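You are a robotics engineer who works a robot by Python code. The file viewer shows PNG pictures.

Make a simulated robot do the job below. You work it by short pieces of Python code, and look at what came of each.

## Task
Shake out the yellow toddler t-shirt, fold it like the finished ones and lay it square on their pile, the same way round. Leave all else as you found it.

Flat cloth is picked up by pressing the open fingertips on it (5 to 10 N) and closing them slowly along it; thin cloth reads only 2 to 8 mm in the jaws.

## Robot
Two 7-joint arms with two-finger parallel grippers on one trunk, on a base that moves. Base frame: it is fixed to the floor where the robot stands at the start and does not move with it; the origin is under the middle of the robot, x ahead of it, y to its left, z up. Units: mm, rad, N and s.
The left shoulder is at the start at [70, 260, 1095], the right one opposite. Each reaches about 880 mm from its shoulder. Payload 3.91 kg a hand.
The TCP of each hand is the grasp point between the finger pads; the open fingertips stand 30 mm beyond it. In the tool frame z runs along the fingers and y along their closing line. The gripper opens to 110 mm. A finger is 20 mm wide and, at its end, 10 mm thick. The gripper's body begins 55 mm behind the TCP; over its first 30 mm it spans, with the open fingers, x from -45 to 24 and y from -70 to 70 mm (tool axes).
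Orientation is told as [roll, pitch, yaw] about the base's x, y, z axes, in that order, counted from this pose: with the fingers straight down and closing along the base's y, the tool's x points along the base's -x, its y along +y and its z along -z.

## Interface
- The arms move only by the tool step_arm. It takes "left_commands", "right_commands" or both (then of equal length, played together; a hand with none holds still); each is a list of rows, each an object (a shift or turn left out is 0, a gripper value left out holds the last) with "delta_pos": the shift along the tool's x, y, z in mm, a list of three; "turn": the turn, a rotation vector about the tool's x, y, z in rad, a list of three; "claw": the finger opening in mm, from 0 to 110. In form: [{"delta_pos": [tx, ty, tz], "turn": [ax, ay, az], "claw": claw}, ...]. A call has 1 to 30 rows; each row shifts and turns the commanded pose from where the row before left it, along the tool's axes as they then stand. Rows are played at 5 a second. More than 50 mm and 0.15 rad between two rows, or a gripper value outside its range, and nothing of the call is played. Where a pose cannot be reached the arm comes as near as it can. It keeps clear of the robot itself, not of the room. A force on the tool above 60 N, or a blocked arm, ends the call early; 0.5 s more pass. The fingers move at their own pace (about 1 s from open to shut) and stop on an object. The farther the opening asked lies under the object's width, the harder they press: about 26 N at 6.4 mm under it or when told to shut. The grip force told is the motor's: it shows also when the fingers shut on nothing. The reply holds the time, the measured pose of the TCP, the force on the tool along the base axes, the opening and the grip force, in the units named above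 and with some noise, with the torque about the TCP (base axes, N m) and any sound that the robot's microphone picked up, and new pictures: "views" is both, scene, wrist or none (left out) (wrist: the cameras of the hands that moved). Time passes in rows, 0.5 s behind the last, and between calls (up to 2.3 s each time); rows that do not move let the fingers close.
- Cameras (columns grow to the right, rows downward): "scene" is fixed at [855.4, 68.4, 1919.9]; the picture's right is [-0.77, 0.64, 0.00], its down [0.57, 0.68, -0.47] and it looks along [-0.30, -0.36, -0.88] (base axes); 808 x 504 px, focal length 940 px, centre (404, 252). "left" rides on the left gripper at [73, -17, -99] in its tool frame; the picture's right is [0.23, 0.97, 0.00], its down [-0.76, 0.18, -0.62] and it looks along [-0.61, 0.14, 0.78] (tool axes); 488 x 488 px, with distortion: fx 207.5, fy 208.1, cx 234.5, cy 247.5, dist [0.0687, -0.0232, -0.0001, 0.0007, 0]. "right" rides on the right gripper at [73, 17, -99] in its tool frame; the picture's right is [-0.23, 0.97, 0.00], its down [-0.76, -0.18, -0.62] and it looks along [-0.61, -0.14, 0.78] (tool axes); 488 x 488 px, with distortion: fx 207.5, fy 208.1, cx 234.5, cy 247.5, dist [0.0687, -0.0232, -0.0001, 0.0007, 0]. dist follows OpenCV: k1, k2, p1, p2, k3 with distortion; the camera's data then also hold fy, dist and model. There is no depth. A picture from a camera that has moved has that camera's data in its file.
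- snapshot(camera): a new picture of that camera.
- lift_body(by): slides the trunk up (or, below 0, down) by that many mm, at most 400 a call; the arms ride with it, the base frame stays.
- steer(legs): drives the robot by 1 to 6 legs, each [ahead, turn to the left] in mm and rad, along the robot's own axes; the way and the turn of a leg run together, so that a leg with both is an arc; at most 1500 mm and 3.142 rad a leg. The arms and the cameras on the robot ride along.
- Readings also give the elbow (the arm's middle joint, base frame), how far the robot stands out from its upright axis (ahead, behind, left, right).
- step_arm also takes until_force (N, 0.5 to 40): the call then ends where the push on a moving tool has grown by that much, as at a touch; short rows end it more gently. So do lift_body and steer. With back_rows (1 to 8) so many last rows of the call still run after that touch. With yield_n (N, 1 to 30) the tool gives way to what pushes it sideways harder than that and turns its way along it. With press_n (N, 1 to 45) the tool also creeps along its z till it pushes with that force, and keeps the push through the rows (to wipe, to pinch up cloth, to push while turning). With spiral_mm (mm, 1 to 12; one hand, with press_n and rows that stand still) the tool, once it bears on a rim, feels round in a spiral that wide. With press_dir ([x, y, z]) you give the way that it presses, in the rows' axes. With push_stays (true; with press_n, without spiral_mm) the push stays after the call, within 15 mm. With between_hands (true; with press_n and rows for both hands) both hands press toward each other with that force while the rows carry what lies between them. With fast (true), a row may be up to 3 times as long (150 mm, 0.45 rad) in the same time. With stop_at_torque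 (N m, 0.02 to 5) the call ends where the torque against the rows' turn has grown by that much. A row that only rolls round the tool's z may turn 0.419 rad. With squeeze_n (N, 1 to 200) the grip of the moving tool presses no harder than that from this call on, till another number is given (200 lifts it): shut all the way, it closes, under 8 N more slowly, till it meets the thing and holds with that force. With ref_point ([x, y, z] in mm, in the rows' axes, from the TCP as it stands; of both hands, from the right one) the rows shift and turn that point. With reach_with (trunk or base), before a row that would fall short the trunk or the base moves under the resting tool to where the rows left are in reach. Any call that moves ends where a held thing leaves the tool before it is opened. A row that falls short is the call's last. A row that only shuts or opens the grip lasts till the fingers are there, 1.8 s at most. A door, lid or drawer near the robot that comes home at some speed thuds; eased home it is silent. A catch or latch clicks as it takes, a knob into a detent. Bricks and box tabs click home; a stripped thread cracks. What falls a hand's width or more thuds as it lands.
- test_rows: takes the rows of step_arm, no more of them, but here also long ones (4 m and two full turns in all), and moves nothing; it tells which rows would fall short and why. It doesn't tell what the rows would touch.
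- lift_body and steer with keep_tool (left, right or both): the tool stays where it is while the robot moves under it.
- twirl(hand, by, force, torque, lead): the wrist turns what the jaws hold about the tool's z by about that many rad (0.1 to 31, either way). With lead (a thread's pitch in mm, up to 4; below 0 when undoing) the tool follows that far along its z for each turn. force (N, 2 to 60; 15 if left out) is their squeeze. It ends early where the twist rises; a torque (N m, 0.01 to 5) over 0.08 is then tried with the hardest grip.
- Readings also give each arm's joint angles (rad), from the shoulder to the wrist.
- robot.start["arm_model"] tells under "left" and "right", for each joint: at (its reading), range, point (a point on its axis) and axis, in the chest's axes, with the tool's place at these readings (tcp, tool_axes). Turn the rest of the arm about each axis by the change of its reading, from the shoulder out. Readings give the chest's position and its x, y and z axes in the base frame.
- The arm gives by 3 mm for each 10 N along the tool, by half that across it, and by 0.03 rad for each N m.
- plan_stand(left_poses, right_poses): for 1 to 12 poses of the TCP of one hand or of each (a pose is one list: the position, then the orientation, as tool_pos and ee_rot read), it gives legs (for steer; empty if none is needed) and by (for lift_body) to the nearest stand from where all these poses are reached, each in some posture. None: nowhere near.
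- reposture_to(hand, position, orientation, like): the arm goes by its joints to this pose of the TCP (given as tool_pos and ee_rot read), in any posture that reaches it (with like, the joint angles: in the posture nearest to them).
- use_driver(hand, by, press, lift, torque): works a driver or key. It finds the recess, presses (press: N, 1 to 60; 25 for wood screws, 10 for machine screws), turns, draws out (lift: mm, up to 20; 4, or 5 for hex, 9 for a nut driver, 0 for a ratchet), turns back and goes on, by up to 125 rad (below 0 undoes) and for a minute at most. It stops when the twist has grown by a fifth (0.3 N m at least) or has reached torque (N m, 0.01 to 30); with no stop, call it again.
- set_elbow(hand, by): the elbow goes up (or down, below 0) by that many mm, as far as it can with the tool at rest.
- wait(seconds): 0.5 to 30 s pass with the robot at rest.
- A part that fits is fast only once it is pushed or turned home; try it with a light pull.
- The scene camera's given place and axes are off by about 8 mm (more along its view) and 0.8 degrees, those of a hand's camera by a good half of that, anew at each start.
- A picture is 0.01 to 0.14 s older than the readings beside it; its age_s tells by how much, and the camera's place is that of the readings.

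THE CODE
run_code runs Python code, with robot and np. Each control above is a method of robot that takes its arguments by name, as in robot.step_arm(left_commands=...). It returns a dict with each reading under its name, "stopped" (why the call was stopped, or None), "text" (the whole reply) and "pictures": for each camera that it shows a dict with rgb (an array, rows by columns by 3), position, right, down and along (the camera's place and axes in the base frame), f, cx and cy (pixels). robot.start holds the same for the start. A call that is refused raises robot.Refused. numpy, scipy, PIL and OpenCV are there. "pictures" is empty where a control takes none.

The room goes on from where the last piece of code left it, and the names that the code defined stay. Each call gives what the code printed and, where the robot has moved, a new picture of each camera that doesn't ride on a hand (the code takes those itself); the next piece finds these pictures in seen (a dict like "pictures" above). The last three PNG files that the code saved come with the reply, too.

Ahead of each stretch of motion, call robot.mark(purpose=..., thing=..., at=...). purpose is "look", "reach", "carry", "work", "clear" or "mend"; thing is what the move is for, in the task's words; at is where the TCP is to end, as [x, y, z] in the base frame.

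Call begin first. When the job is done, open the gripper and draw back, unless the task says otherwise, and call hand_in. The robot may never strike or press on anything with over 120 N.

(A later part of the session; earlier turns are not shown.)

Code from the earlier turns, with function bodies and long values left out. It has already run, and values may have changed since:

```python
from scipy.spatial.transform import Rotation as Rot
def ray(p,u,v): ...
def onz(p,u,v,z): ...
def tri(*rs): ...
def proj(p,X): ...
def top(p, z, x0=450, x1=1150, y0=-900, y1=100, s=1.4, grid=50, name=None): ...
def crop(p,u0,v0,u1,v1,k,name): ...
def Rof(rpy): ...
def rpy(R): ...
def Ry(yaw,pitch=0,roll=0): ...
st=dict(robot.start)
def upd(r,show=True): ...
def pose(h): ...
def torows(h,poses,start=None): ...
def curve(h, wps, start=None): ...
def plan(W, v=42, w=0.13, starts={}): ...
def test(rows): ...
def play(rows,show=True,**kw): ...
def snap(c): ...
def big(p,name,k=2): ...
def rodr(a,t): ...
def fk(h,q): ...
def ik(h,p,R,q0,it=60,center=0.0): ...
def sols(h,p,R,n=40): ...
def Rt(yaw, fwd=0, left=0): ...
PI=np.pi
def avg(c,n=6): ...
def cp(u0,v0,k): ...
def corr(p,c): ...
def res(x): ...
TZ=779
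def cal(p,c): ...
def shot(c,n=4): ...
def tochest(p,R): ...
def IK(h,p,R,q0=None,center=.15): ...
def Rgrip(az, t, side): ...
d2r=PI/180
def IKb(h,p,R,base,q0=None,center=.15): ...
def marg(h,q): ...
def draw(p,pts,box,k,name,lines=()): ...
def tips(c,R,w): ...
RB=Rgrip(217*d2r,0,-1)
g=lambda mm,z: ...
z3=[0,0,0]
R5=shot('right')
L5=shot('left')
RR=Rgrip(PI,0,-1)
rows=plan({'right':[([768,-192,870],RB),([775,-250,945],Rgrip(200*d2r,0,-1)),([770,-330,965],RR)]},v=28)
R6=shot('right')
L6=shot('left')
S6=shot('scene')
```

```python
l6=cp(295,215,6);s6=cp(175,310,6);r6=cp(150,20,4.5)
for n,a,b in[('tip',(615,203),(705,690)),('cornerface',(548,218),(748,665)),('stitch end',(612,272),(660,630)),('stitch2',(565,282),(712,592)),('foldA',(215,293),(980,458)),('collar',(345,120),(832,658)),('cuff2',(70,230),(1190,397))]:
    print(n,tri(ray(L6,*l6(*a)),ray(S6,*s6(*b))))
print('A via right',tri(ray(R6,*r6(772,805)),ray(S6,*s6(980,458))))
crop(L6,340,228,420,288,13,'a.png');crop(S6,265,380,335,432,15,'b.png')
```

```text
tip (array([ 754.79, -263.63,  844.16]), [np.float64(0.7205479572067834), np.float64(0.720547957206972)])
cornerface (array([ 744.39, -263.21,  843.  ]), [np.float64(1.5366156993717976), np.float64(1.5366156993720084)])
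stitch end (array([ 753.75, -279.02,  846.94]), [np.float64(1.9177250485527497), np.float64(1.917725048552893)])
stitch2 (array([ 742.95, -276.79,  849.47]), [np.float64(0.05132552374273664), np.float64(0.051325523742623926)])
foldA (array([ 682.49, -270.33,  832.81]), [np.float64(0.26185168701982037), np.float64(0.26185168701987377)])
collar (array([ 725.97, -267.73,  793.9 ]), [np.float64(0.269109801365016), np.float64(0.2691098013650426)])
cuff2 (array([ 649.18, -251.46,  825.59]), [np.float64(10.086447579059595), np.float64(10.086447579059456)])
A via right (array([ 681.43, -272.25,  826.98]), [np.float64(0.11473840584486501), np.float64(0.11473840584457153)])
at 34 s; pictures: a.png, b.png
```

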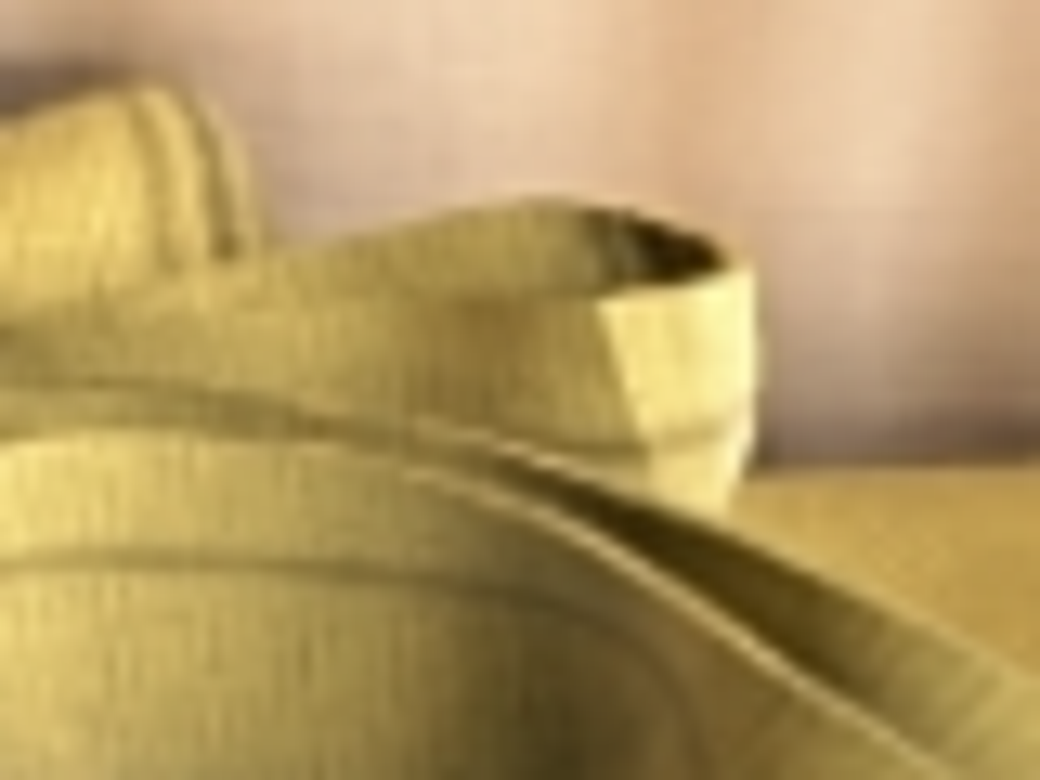

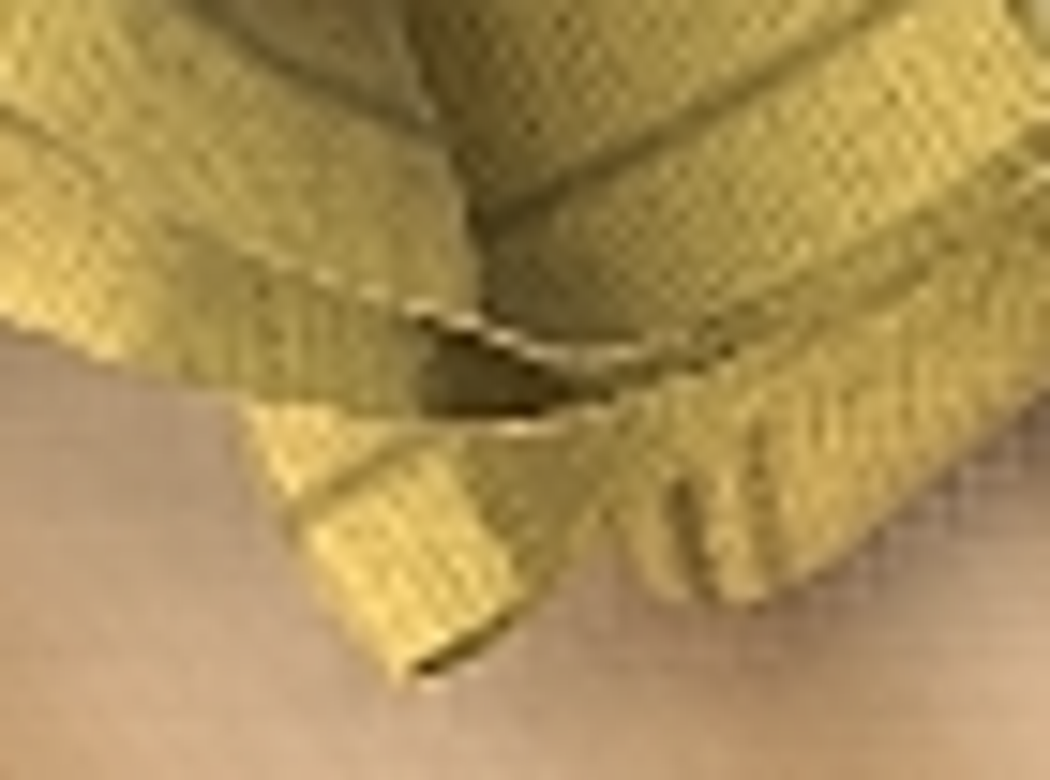

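```python
def match(pa,la,pb,lb):
    # 3D curve from two polylines (pixel lists)
    lb=np.array(lb); dense=np.concatenate([np.linspace(lb[i],lb[i+1],30) for i in range(len(lb)-1)])
    rb=[ray(pb,*x) for x in dense]
    for a in la:
        ra=ray(pa,*a); best=min((tri(ra,r) for r in rb),key=lambda t:t[1][0]); print('  ',best[0].round(1),round(best[1][0],1))
print('front-layer hem edge')
match(S6,[s6(*p) for p in[(900,525),(820,570),(740,592),(640,578),(520,525)]],L6,[l6(*p) for p in[(225,270),(300,252),(400,258),(500,280),(600,322),(700,365),(800,415),(950,510)]])
for az,t in((-90,60),(-90,70),(-75,65),(-60,65)):
    R=Rgrip(az*d2r,t*d2r,-1); c=np.array([738,-285,846])-30*R[:,2]; q,ok=IK('left',c,R)
    print(az,t,ok,q,(np.array(st['chest axes']).T@fk('left',q)[2][3]+st['chest position']).round())
```

```text
front-layer hem edge
   [ 702.6 -271.2  827.1] 0.0
   [ 723.  -268.6  843.9] 0.1
   [ 741.8 -264.1  878. ] 0.0
   [ 756.4 -274.1  891.5] 0.1
   [ 763.7 -315.4  840.6] 0.0
-90 60 True [ 1.14  0.29 -1.62  1.36 -0.62  0.44 -0.81] [ 543.   99. 1078.]
-90 70 True [ 1.08  0.29 -1.63  1.28 -0.5   0.61 -0.85] [ 532.   99. 1057.]
-75 65 True [ 1.    0.4  -1.55  1.56 -0.41  0.18 -0.69] [ 500.  128. 1041.]
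-60 65 True [ 0.9   0.44 -1.53  1.74 -0.25 -0.16 -0.63] [ 471.  136. 1015.]
at 34 s; pictures: none, as the robot has not moved
```

```python
RA3=Rgrip(-105*d2r,68*d2r,-1); cA=np.array([745,-283,841.])
robot.mark(purpose='reach',thing='yellow toddler t-shirt (second hem corner)',at=list(cA-30*RA3[:,2]))
rows=plan({'left':[([715,-160,915],Rgrip(-80*d2r,45*d2r,-1),28),(cA-75*RA3[:,2],RA3,28)]})
r=test(rows)
if 'every row' in r['text']:
    play(rows)
    L7=shot('left');S7=shot('scene')
    draw(L7,[np.array([754.8,-263.6,844.2]),np.array([741.8,-264.1,878]),np.array([723,-268.6,843.9])],(100,60,380,300),4,'a.png',tips(cA,RA3,28))
    big(L7,'l.png')
```

```text
13 rows; every row is in reach
t 37.6 stopped: None
  left [763.3, -214.3, 869.5] [1.19, 0.0, 2.881] F [0.8, 1.9, -0.4] w 28.6 g 0.0
  right [770.9, -330.0, 962.4] [0.002, -0.003, 1.567] F [-0.2, 0.2, -0.1] w 2.4 g 25.7
  > left joints allow a turn about the tool's z of: [3.142, -4.712]
at 38 s; pictures: scene, a.png, l.png
```

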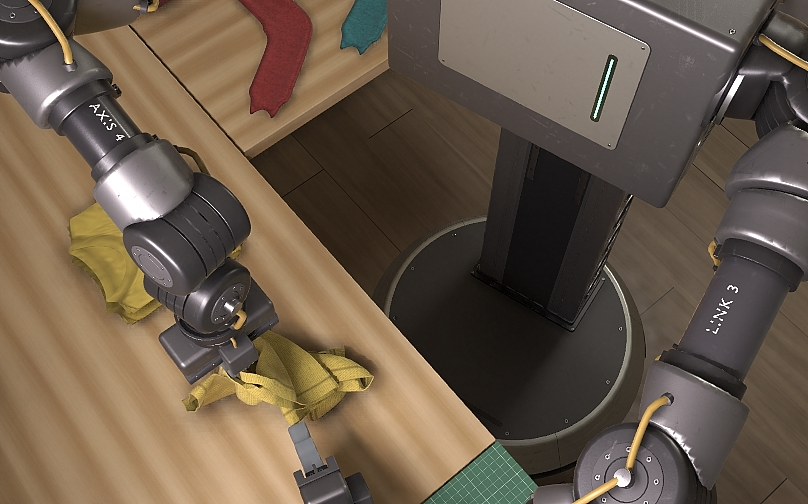

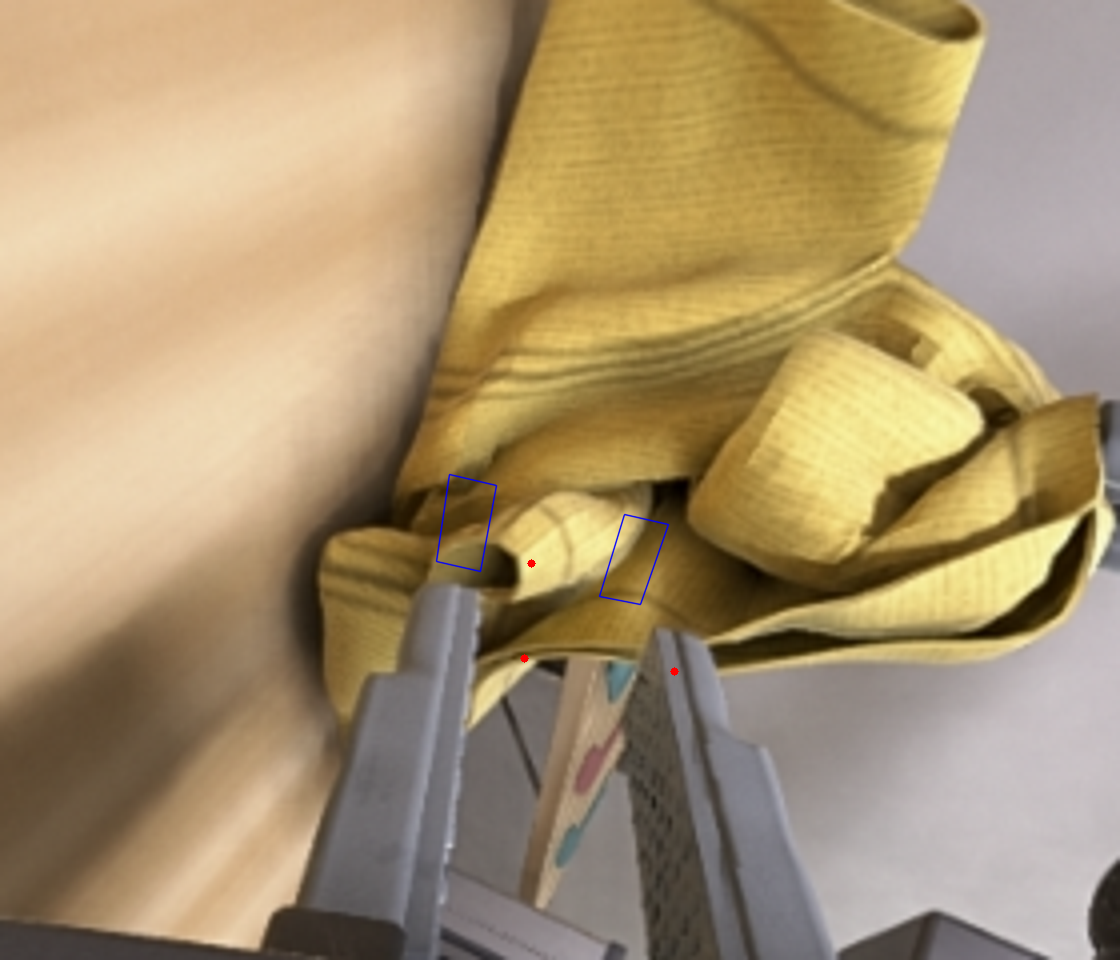

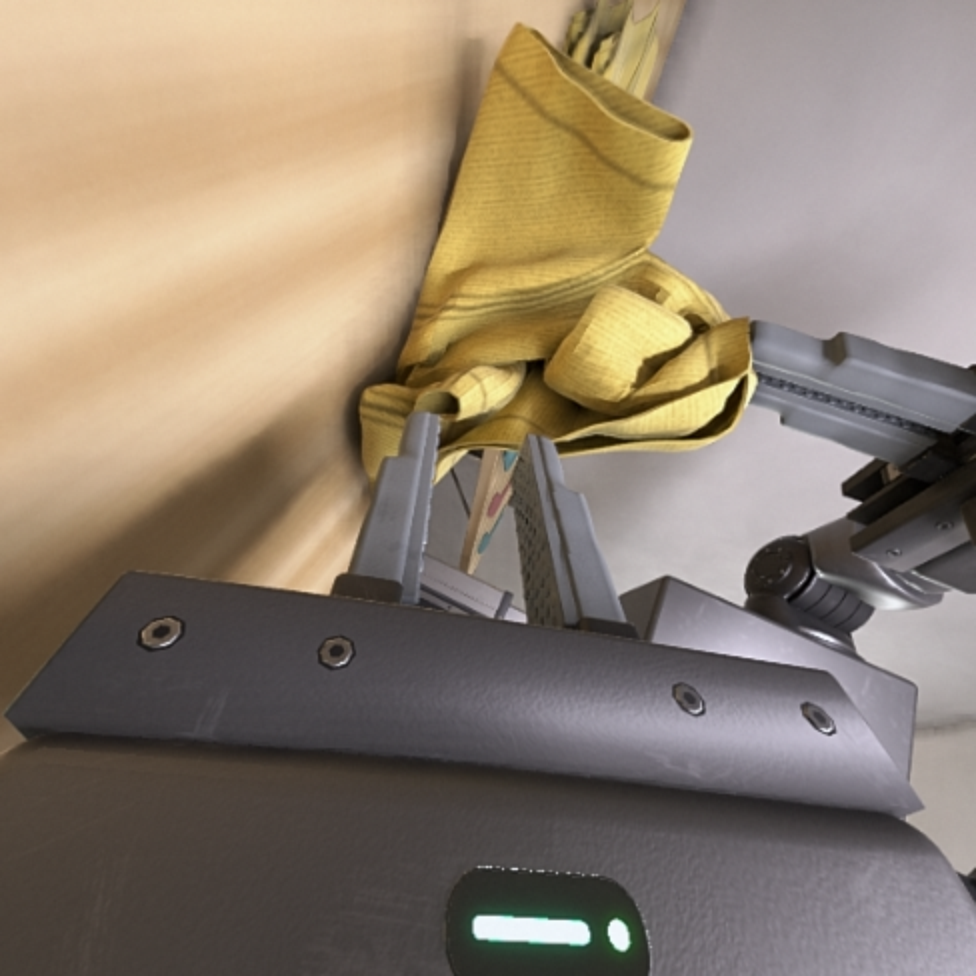

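```python
l7=cp(100,60,4)
print('tip',tri(ray(L7,*l7(507,545)),ray(L6,*l6(615,203)),ray(S6,*s6(705,690))))
print('face',tri(ray(L7,*l7(518,592)),ray(L6,*l6(548,218)),ray(S6,*s6(748,665))))
print('stitch',tri(ray(L7,*l7(563,530)),ray(L6,*l6(612,272)),ray(S6,*s6(660,630))))
print('low layer');match(L7,[l7(470,547),l7(435,570)],L6,[l6(*p) for p in[(615,203),(580,180),(530,170),(480,178),(400,195)]])
crop(L7,190,165,280,235,12,'a.png')
```

```text
tip (array([ 755.38, -265.56,  839.79]), [np.float64(1.7207616675649513), np.float64(2.4426070668443383), np.float64(1.114395517398813)])
face (array([ 744.81, -264.16,  841.92]), [np.float64(0.6910084474535972), np.float64(1.612952306246031), np.float64(1.6746582331638422)])
stitch (array([ 753.59, -279.2 ,  845.69]), [np.float64(1.130515440641567), np.float64(2.229898602663016), np.float64(1.8330457027522222)])
low layer
   [ 750.  -266.6  829.4] 0.1
   [ 733.5 -273.4  817.8] 0.0
at 38 s; pictures: a.png
```

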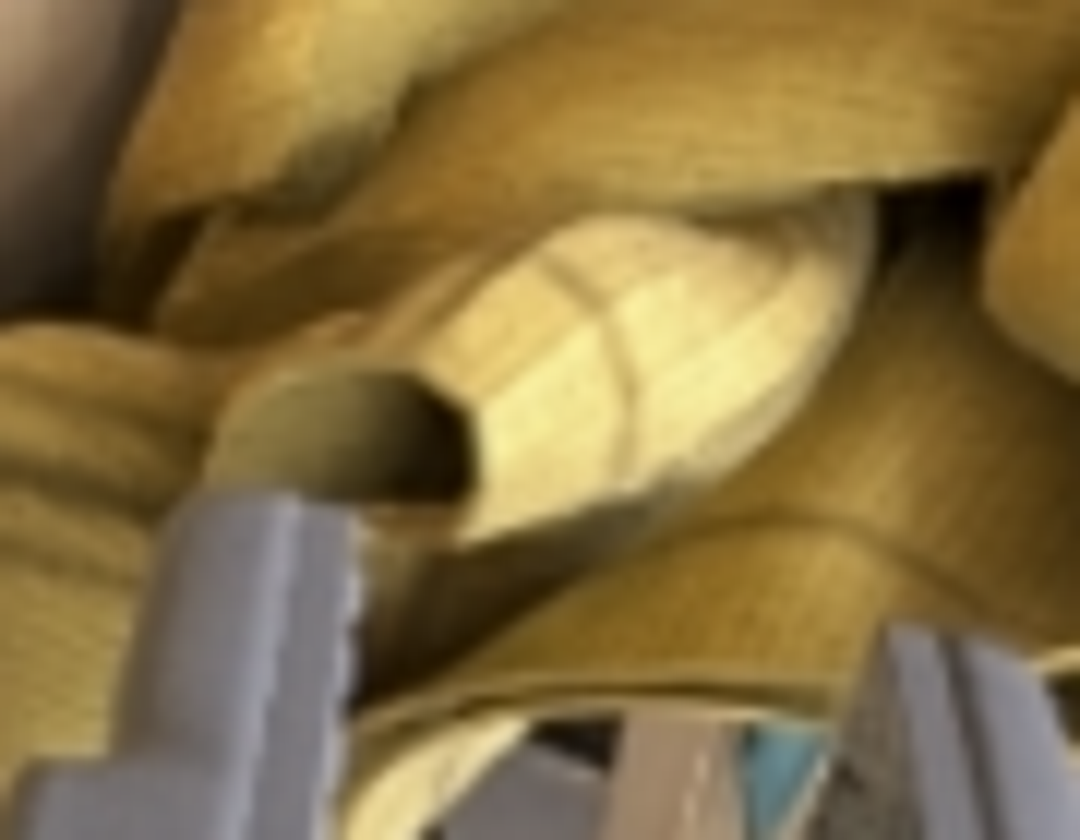

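```python
cA=np.array([745,-285,832.]); tc=lambda c:np.array(c)-30*RA3[:,2]
robot.mark(purpose='reach',thing='yellow toddler t-shirt (second hem corner)',at=list(tc(cA)))
rows=plan({'left':[(tc([753,-250,834]),RA3,42),(tc(cA),RA3,42)]},v=13)
play(rows)
L8=shot('left');S8=shot('scene');crop(L8,150,110,350,310,5,'a.png');crop(S8,230,350,370,470,7,'b.png')
```

```text
t 39.9 stopped: None
  left [753.0, -258.3, 843.3] [1.189, -0.002, 2.883] F [0.9, 2.0, -0.4] w 42.4 g 0.0
  right [771.2, -330.3, 961.7] [0.003, -0.003, 1.567] F [0.1, -0.3, -0.2] w 2.4 g 25.5
  > left joints allow a turn about the tool's z of: [2.967, -4.712]
at 40 s; pictures: scene, a.png, b.png
```

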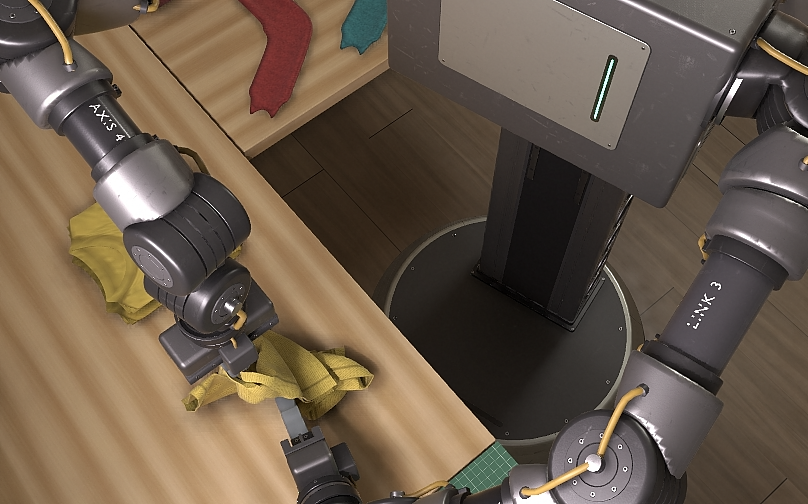

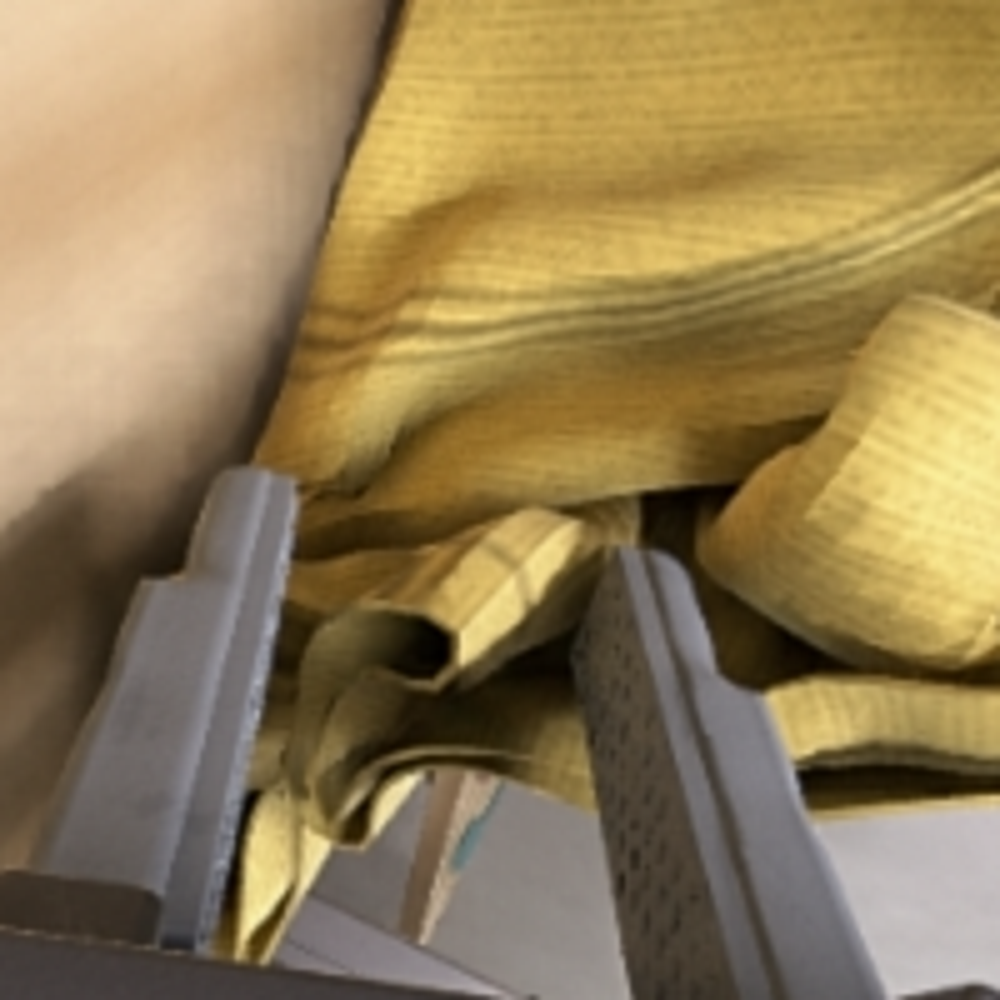

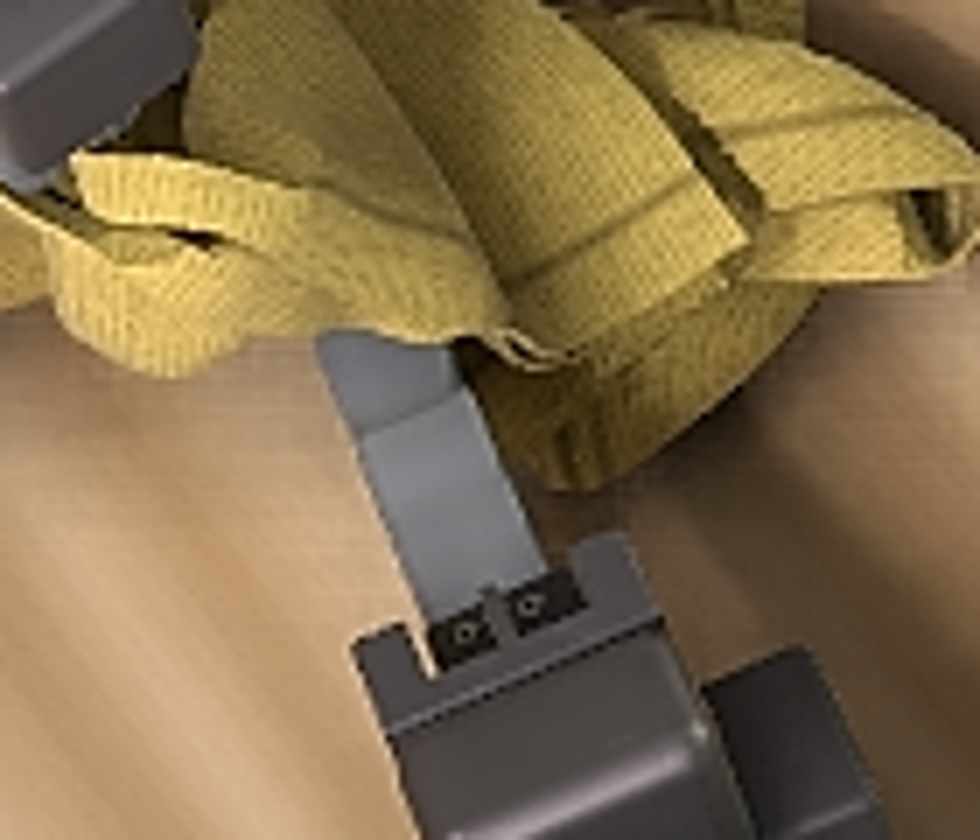

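```python
robot.mark(purpose='work',thing='yellow toddler t-shirt (second hem corner)',at=list(tc(cA)))
upd(robot.step_arm(left_commands=[{'delta_pos':[0,0,2],'claw':34},{'delta_pos':z3,'claw':26},{'delta_pos':z3,'claw':18},{'delta_pos':z3,'claw':8},{'delta_pos':z3,'claw':0},{'delta_pos':z3}]))
L8=shot('left');crop(L8,150,110,350,310,5,'a.png')
```

```text
t 46.7 stopped: None
  left [752.3, -260.6, 842.5] [1.19, -0.003, 2.883] F [0.9, 1.8, -0.4] w 2.7 g 22.9
  right [771.2, -330.3, 961.7] [0.003, -0.003, 1.567] F [0.0, -0.2, -0.3] w 2.4 g 25.5
  > left joints allow a turn about the tool's z of: [2.967, -4.712]
at 47 s; pictures: scene, a.png
```

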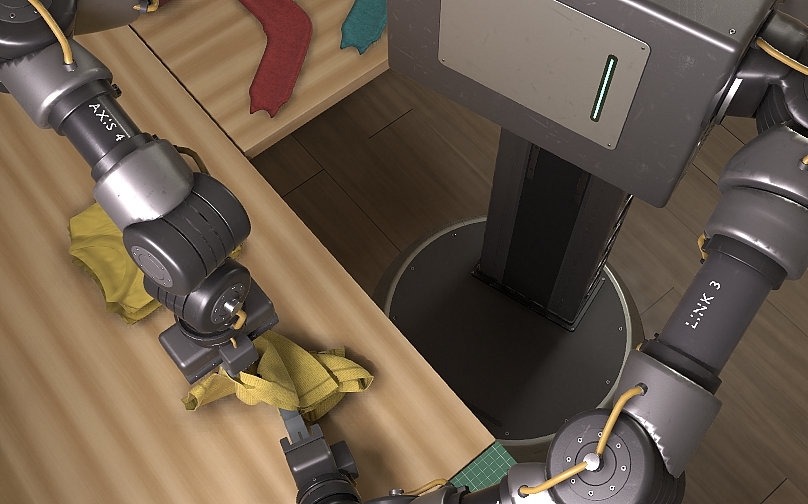

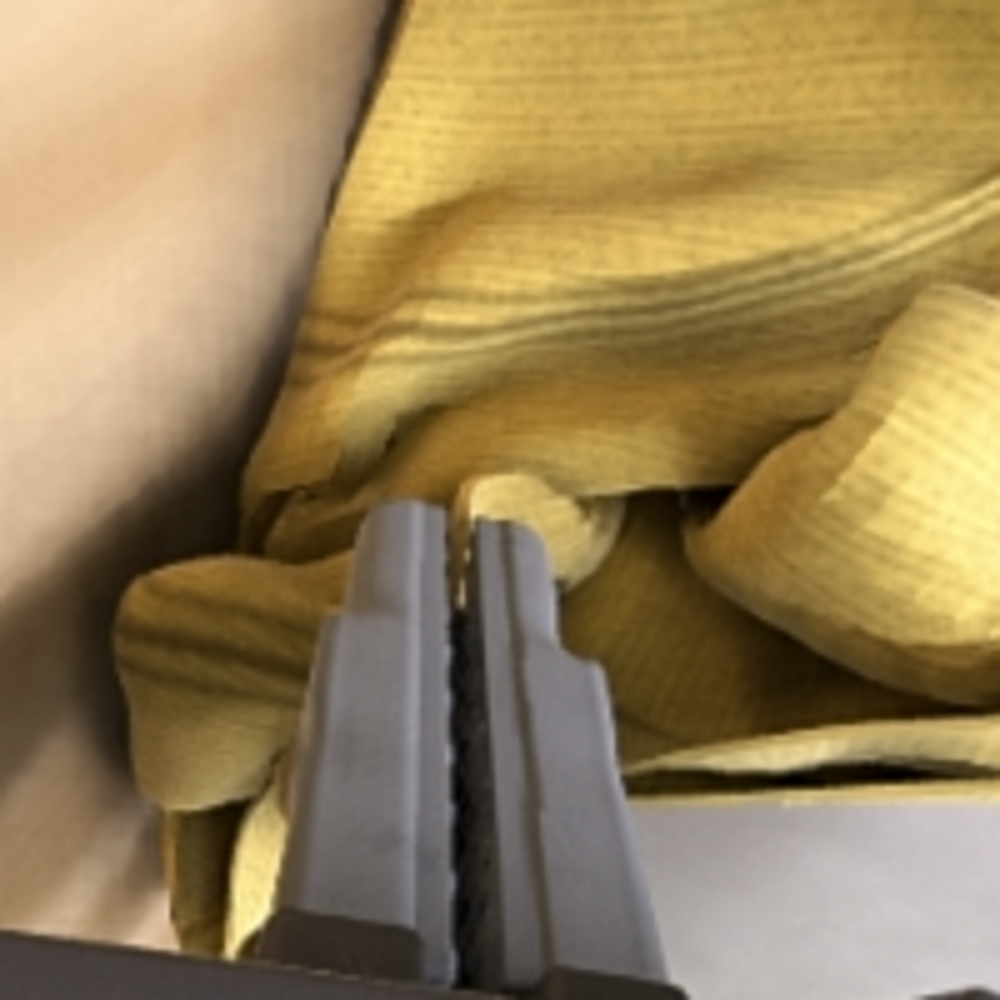

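```python
RL=Rgrip(0,0,-1)  # closing along x, camera on the left
def lean(R,fwd=0,left=0): return Rot.from_rotvec([left,-fwd,0]).as_matrix()@R
WL=[([740,-215,900],Rgrip(-85*d2r,52*d2r,-1)),([725,-195,1050],lean(Rgrip(-35*d2r,0,-1),.2,-.45)),([705,-185,1255],lean(RL,.55,-.25))]
WR=[([760,-365,1000],RR),([735,-395,1110],lean(RR,.2,.05)),([705,-415,1255],lean(RR,.55,.12))]
rows=plan({'left':WL,'right':WR},v=36)
r=test(rows)
for h,W in(('left',WL),('right',WR)):
    print(h,IK(h,*W[-1]))
```

```text
17 rows; every row is in reach
left (array([ 2.31,  0.33, -1.64,  2.04, -1.08,  0.16,  1.58]), True)
right (array([ 2.67,  0.52, -1.82,  2.46, -1.27,  0.33,  2.22]), True)
at 47 s; pictures: scene
```

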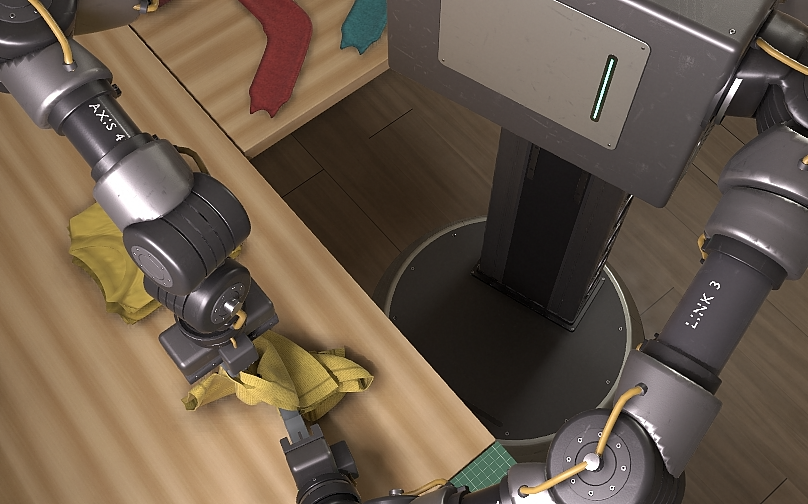

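```python
WL[-1]=([715,-185,1250],lean(RL,.35,-.25));WR[-1]=([715,-425,1250],lean(RR,.35,.12))
rows=plan({'left':WL,'right':WR},v=36)
r=test(rows)
if 'every row' in r['text']:
    robot.mark(purpose='work',thing='yellow toddler t-shirt (lift it to shake it out)',at=[715,-185,1250])
    play(rows)
    L9=shot('left',1);R9=shot('right',1);big(L9,'l.png');big(R9,'r.png')
```

```text
17 rows; every row is in reach
t 51.3 stopped: None
  left [713.1, -187.4, 1249.8] [0.361, -0.235, -1.616] F [0.3, 0.2, -0.1] w 2.7 g 22.6
  right [715.9, -426.3, 1250.2] [-0.349, -0.115, 1.595] F [-1.4, -0.7, -1.4] w 2.4 g 25.9
  > left joints allow a turn about the tool's z of: [4.538, -1.571]
  > right joints allow a turn about the tool's z of: [0.873, -4.887]
at 52 s; pictures: scene, l.png, r.png
```

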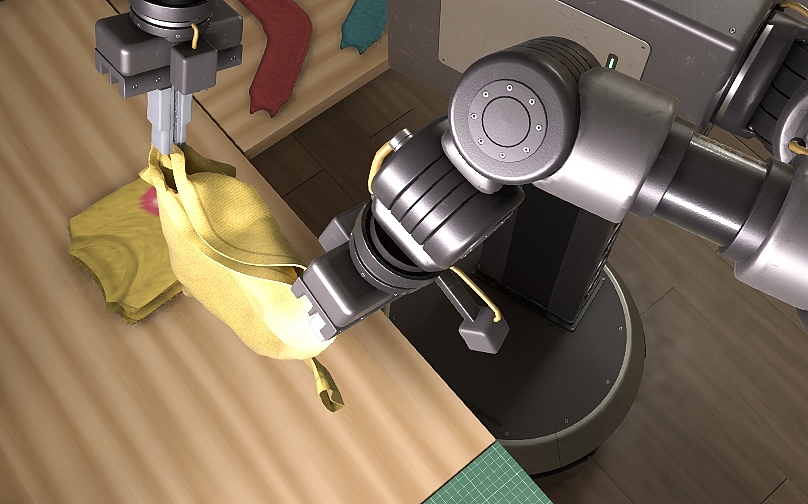

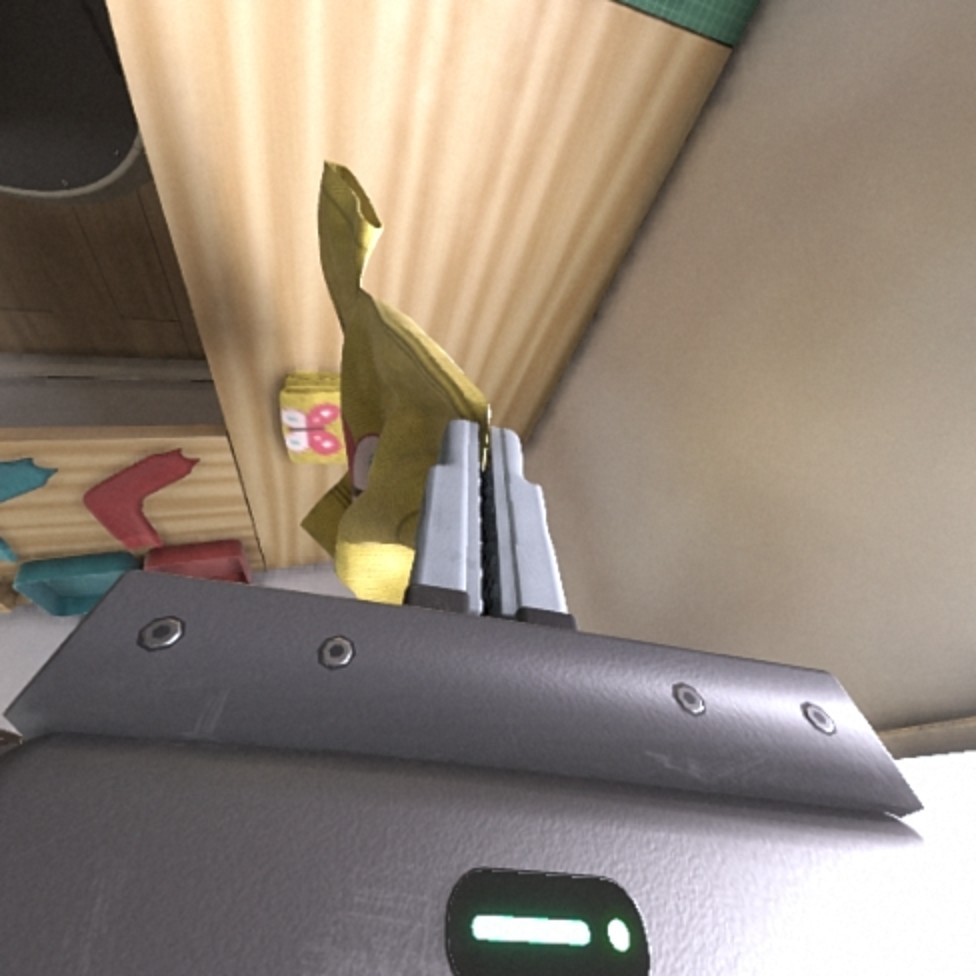

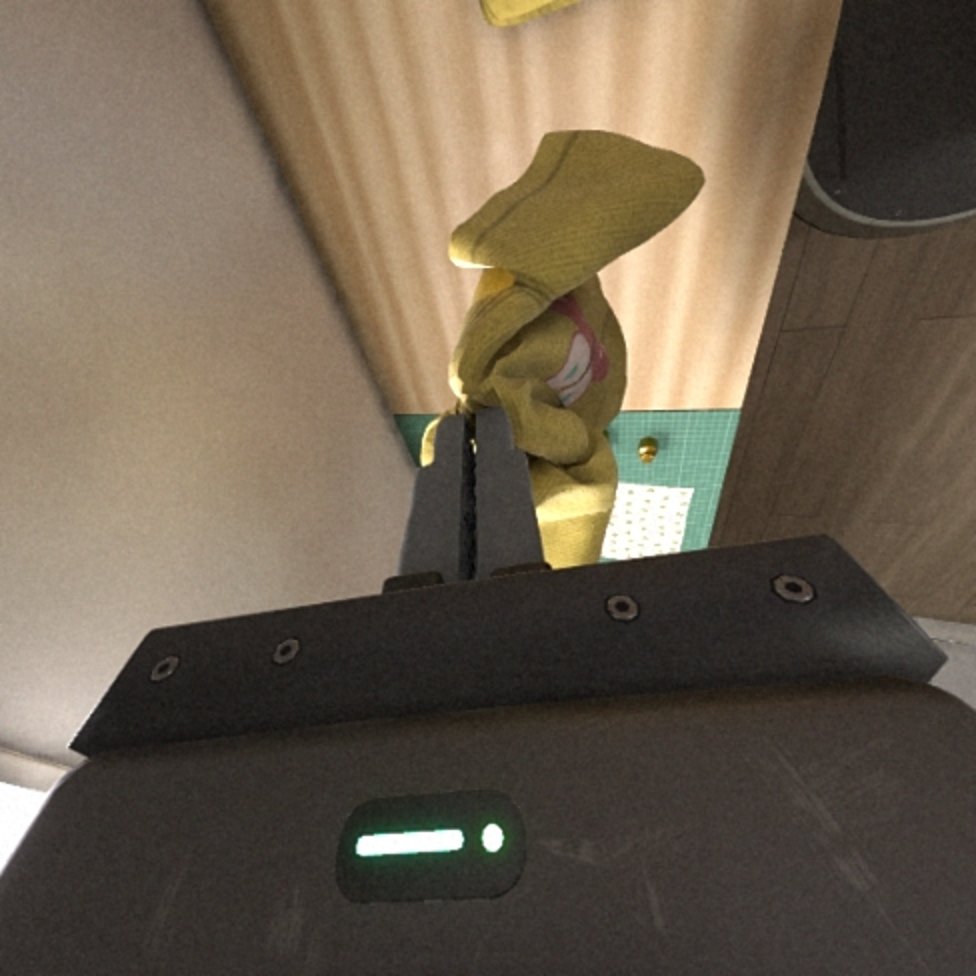

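```python
L9=shot('left');R9=shot('right');S9=shot('scene')
def gam(p,g): q=dict(p); q['rgb']=(255*(p['rgb']/255.)**g).astype(np.uint8); return q
crop(gam(L9,.75),130,65,290,315,4.5,'a.png');crop(gam(R9,.7),195,50,365,300,4.5,'b.png');crop(S9,125,125,365,420,4,'c.png')
```

```text
at 54 s; pictures: a.png, b.png, c.png
```

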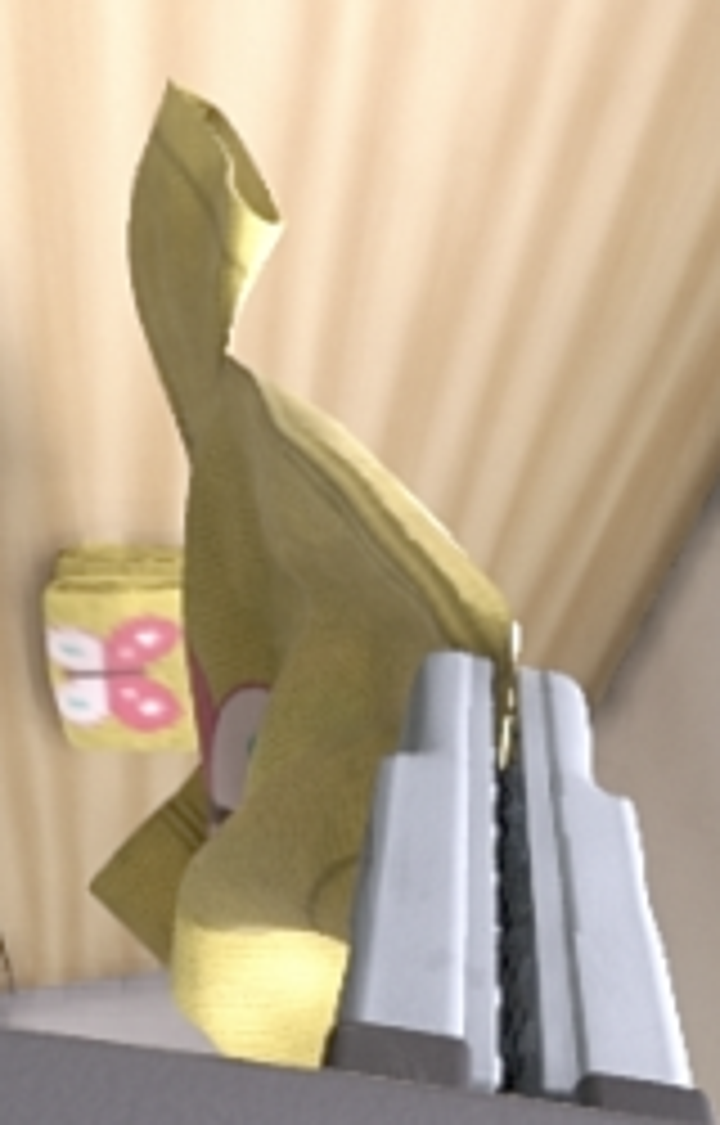

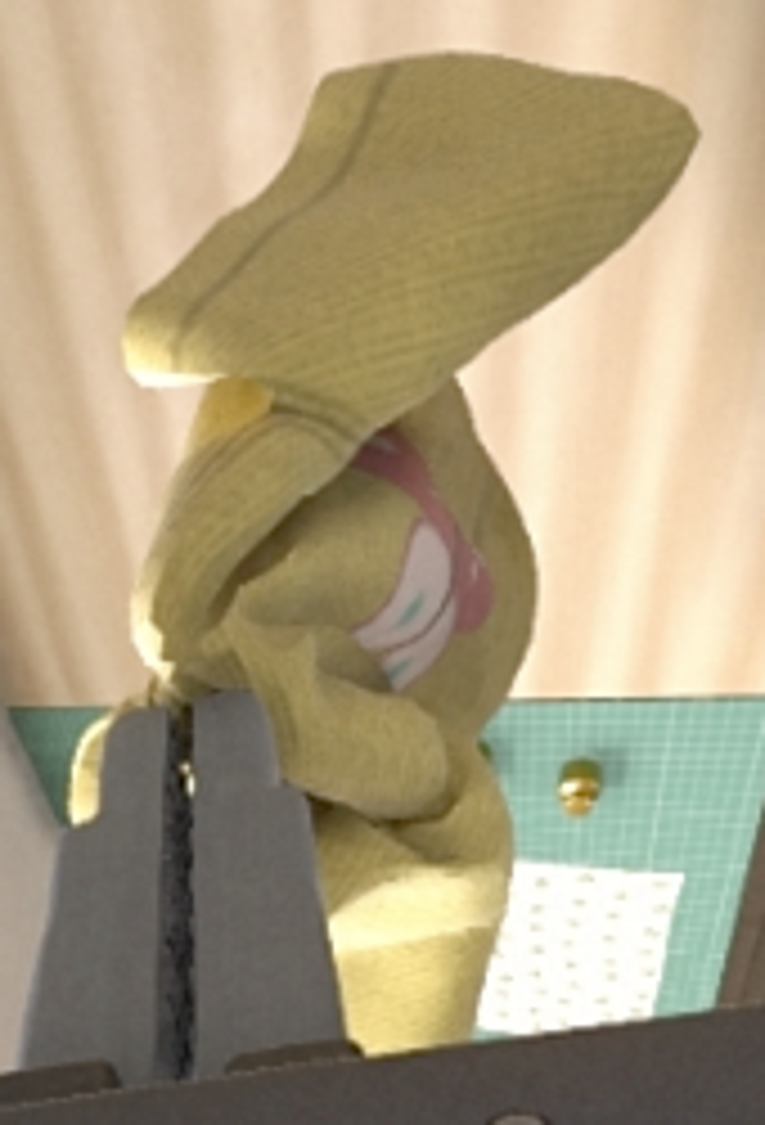

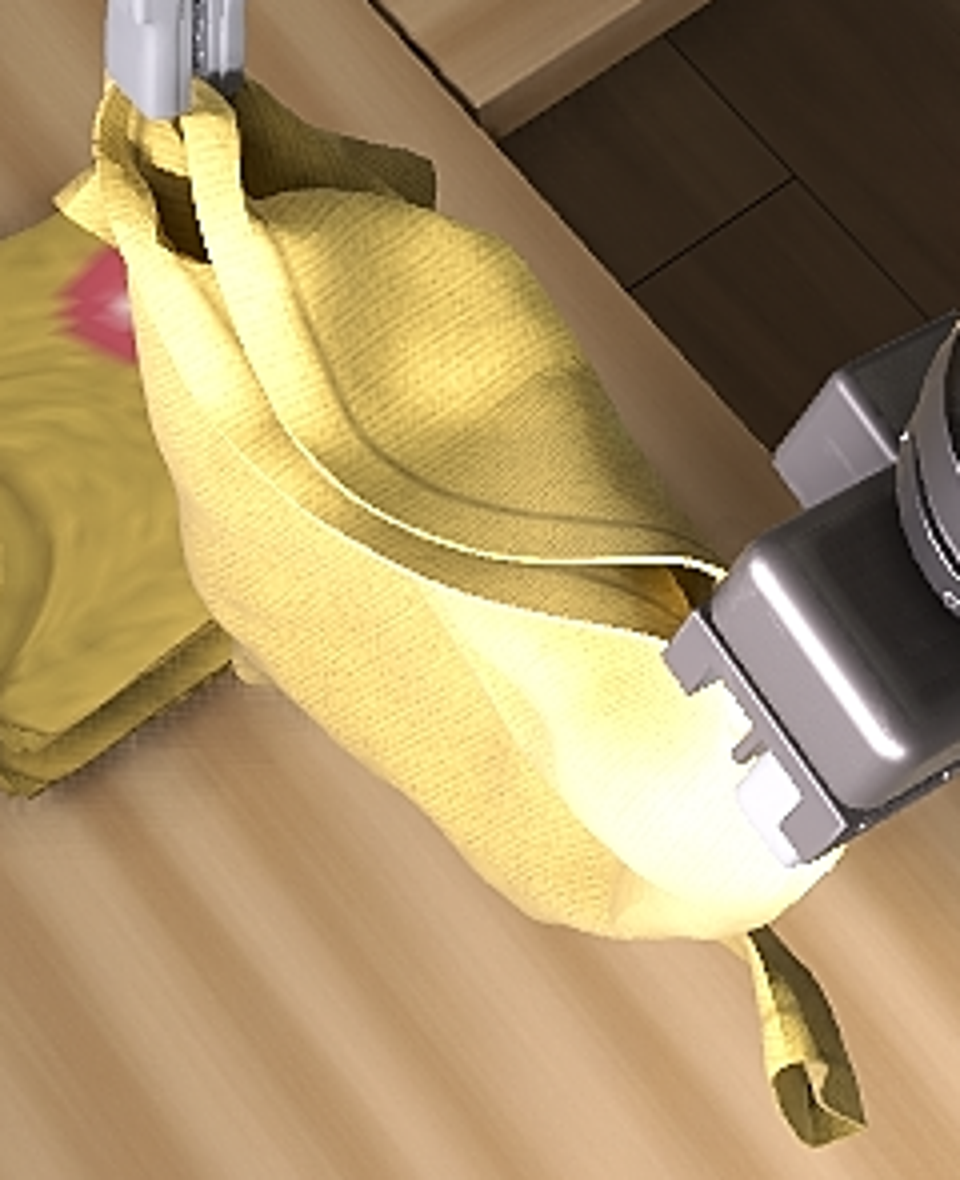

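```python
l9=cp(130,65,4.5);r9=cp(195,50,4.5);s9=cp(125,125,4)
print('L cuff',tri(ray(L9,*l9(168,80)),ray(S9,*s9(865,1128))),tri(ray(L9,*l9(280,222)),ray(S9,*s9(775,1065))))
print('R sleeve',tri(ray(R9,*r9(125,345)),ray(S9,*s9(55,203))),tri(ray(R9,*r9(698,130)),ray(S9,*s9(435,165)),ray(L9,*l9(90,888))))
pl,Rl=pose('left');pr,Rr_=pose('right')
robot.mark(purpose='work',thing='yellow toddler t-shirt (shake it out)',at=[725,-170,1255])
rows=plan({'left':[([725,-171,1255],Rl)],'right':[([725,-441,1255],Rr_)]},v=10)
play(rows)
big(snap('scene'),'a.png')
offs=[(0,0,0),(25,0,45),(-15,0,-25),(25,0,45),(-15,0,-25),(25,0,45),(-15,0,-25),(0,0,0),(0,0,0)]
sh={h:torows(h,[(pose(h)[0]+o,pose(h)[1]) for o in offs]) for h in('left','right')}
print(robot.test_rows(left_commands=sh['left'],right_commands=sh['right'])['text'])
```

```text
L cuff (array([ 708.96, -220.73,  924.58]), [np.float64(0.20671555990529927), np.float64(0.20671555990544066)]) (array([ 729.88, -221.59, 1011.53]), [np.float64(1.2379543236748924), np.float64(1.2379543236749517)])
R sleeve (array([ 753.46, -461.64, 1153.93]), [np.float64(0.02303455273632229), np.float64(0.023034552736271686)]) (array([ 659.75, -458.5 , 1082.28]), [np.float64(1.3476732393798632), np.float64(1.2125398694576561), np.float64(1.0265181977763689)])
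t 55.9 stopped: None
  left [724.7, -170.1, 1254.8] [0.361, -0.235, -1.616] F [0.2, 0.0, -0.4] w 2.7 g 23.0
  right [725.4, -439.7, 1254.9] [-0.349, -0.115, 1.595] F [-1.9, -0.4, -1.1] w 2.4 g 25.9
  > left joints allow a turn about the tool's z of: [4.538, -1.571]
  > right joints allow a turn about the tool's z of: [1.047, -4.887]
every row is in reach
at 57 s; pictures: scene, a.png
```

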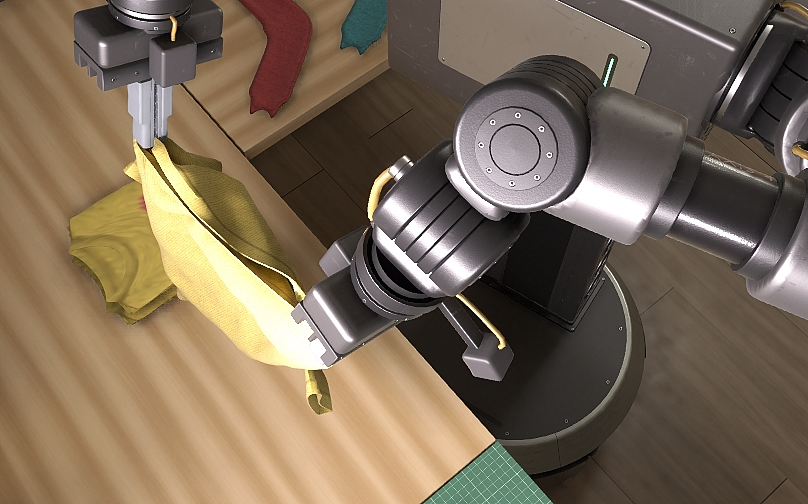

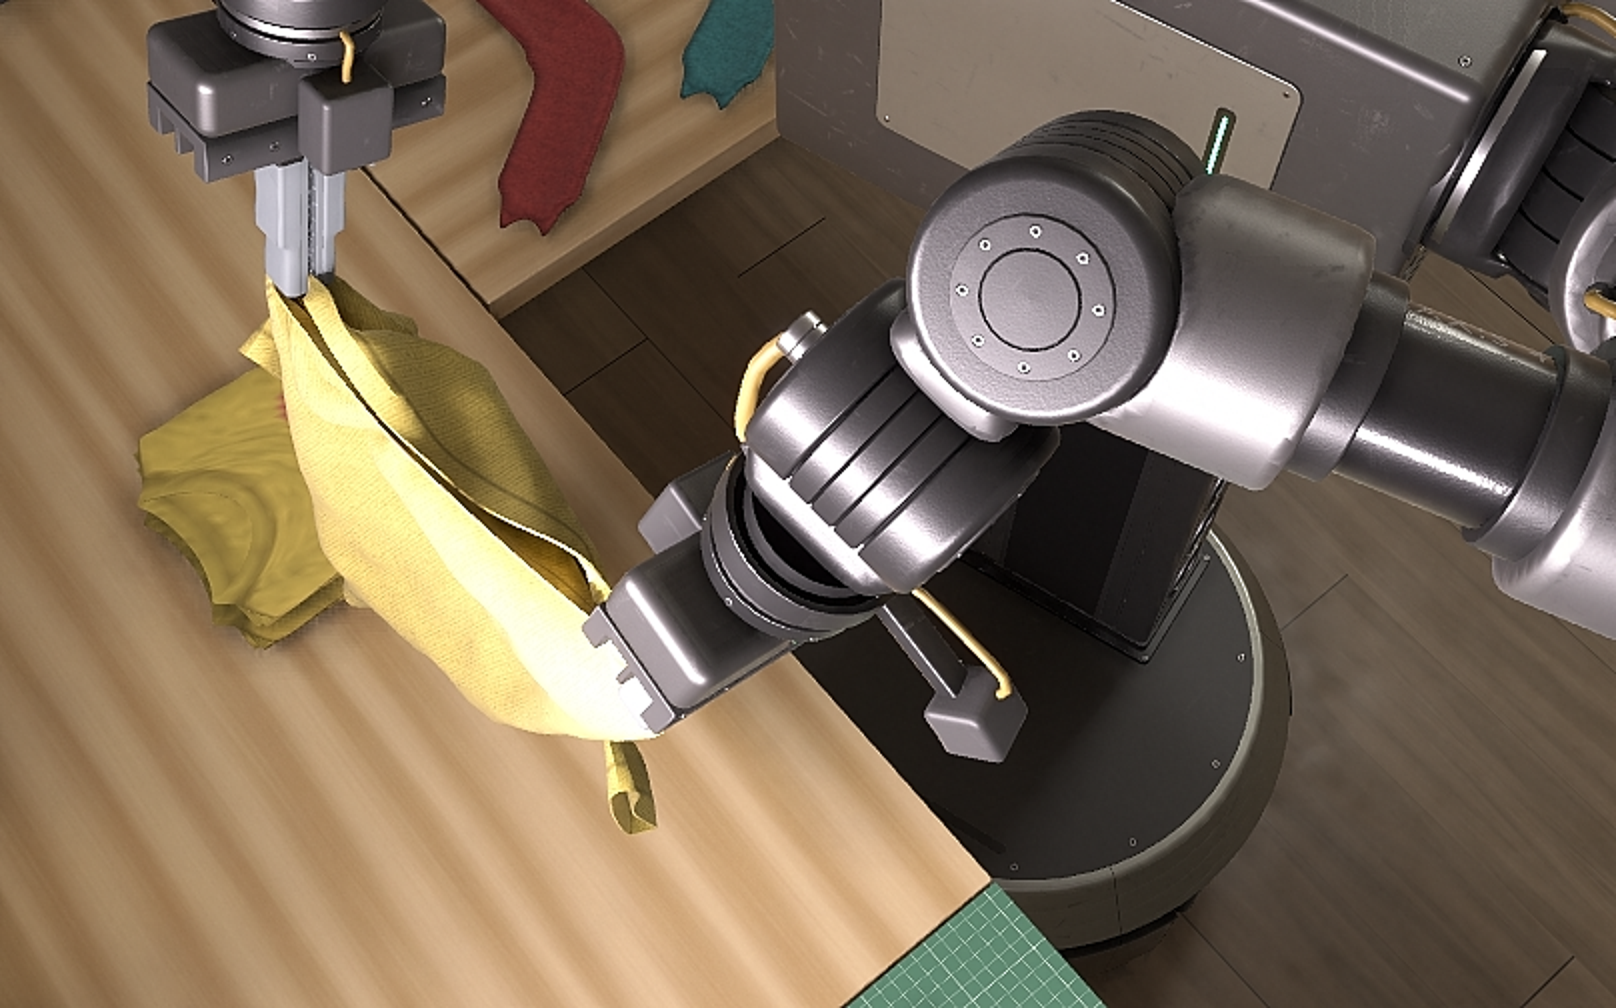

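```python
upd(robot.step_arm(left_commands=sh['left'],right_commands=sh['right'],fast=True))
L10=shot('left',2);R10=shot('right',2);S10=shot('scene',2)
crop(gam(L10,.75),130,65,290,315,4.5,'a.png');crop(gam(R10,.7),195,50,365,300,4.5,'b.png');crop(S10,105,115,365,430,3.6,'c.png')
```

```text
t 59.7 stopped: None
  left [724.7, -170.1, 1255.0] [0.361, -0.239, -1.618] F [0.3, 0.0, -0.3] w 2.7 g 22.9
  right [725.1, -439.8, 1254.9] [-0.349, -0.115, 1.595] F [-1.7, -0.3, -0.9] w 2.4 g 26.1
  > left joints allow a turn about the tool's z of: [4.538, -1.571]
  > right joints allow a turn about the tool's z of: [1.047, -4.887]
at 62 s; pictures: scene, a.png, b.png, c.png
```

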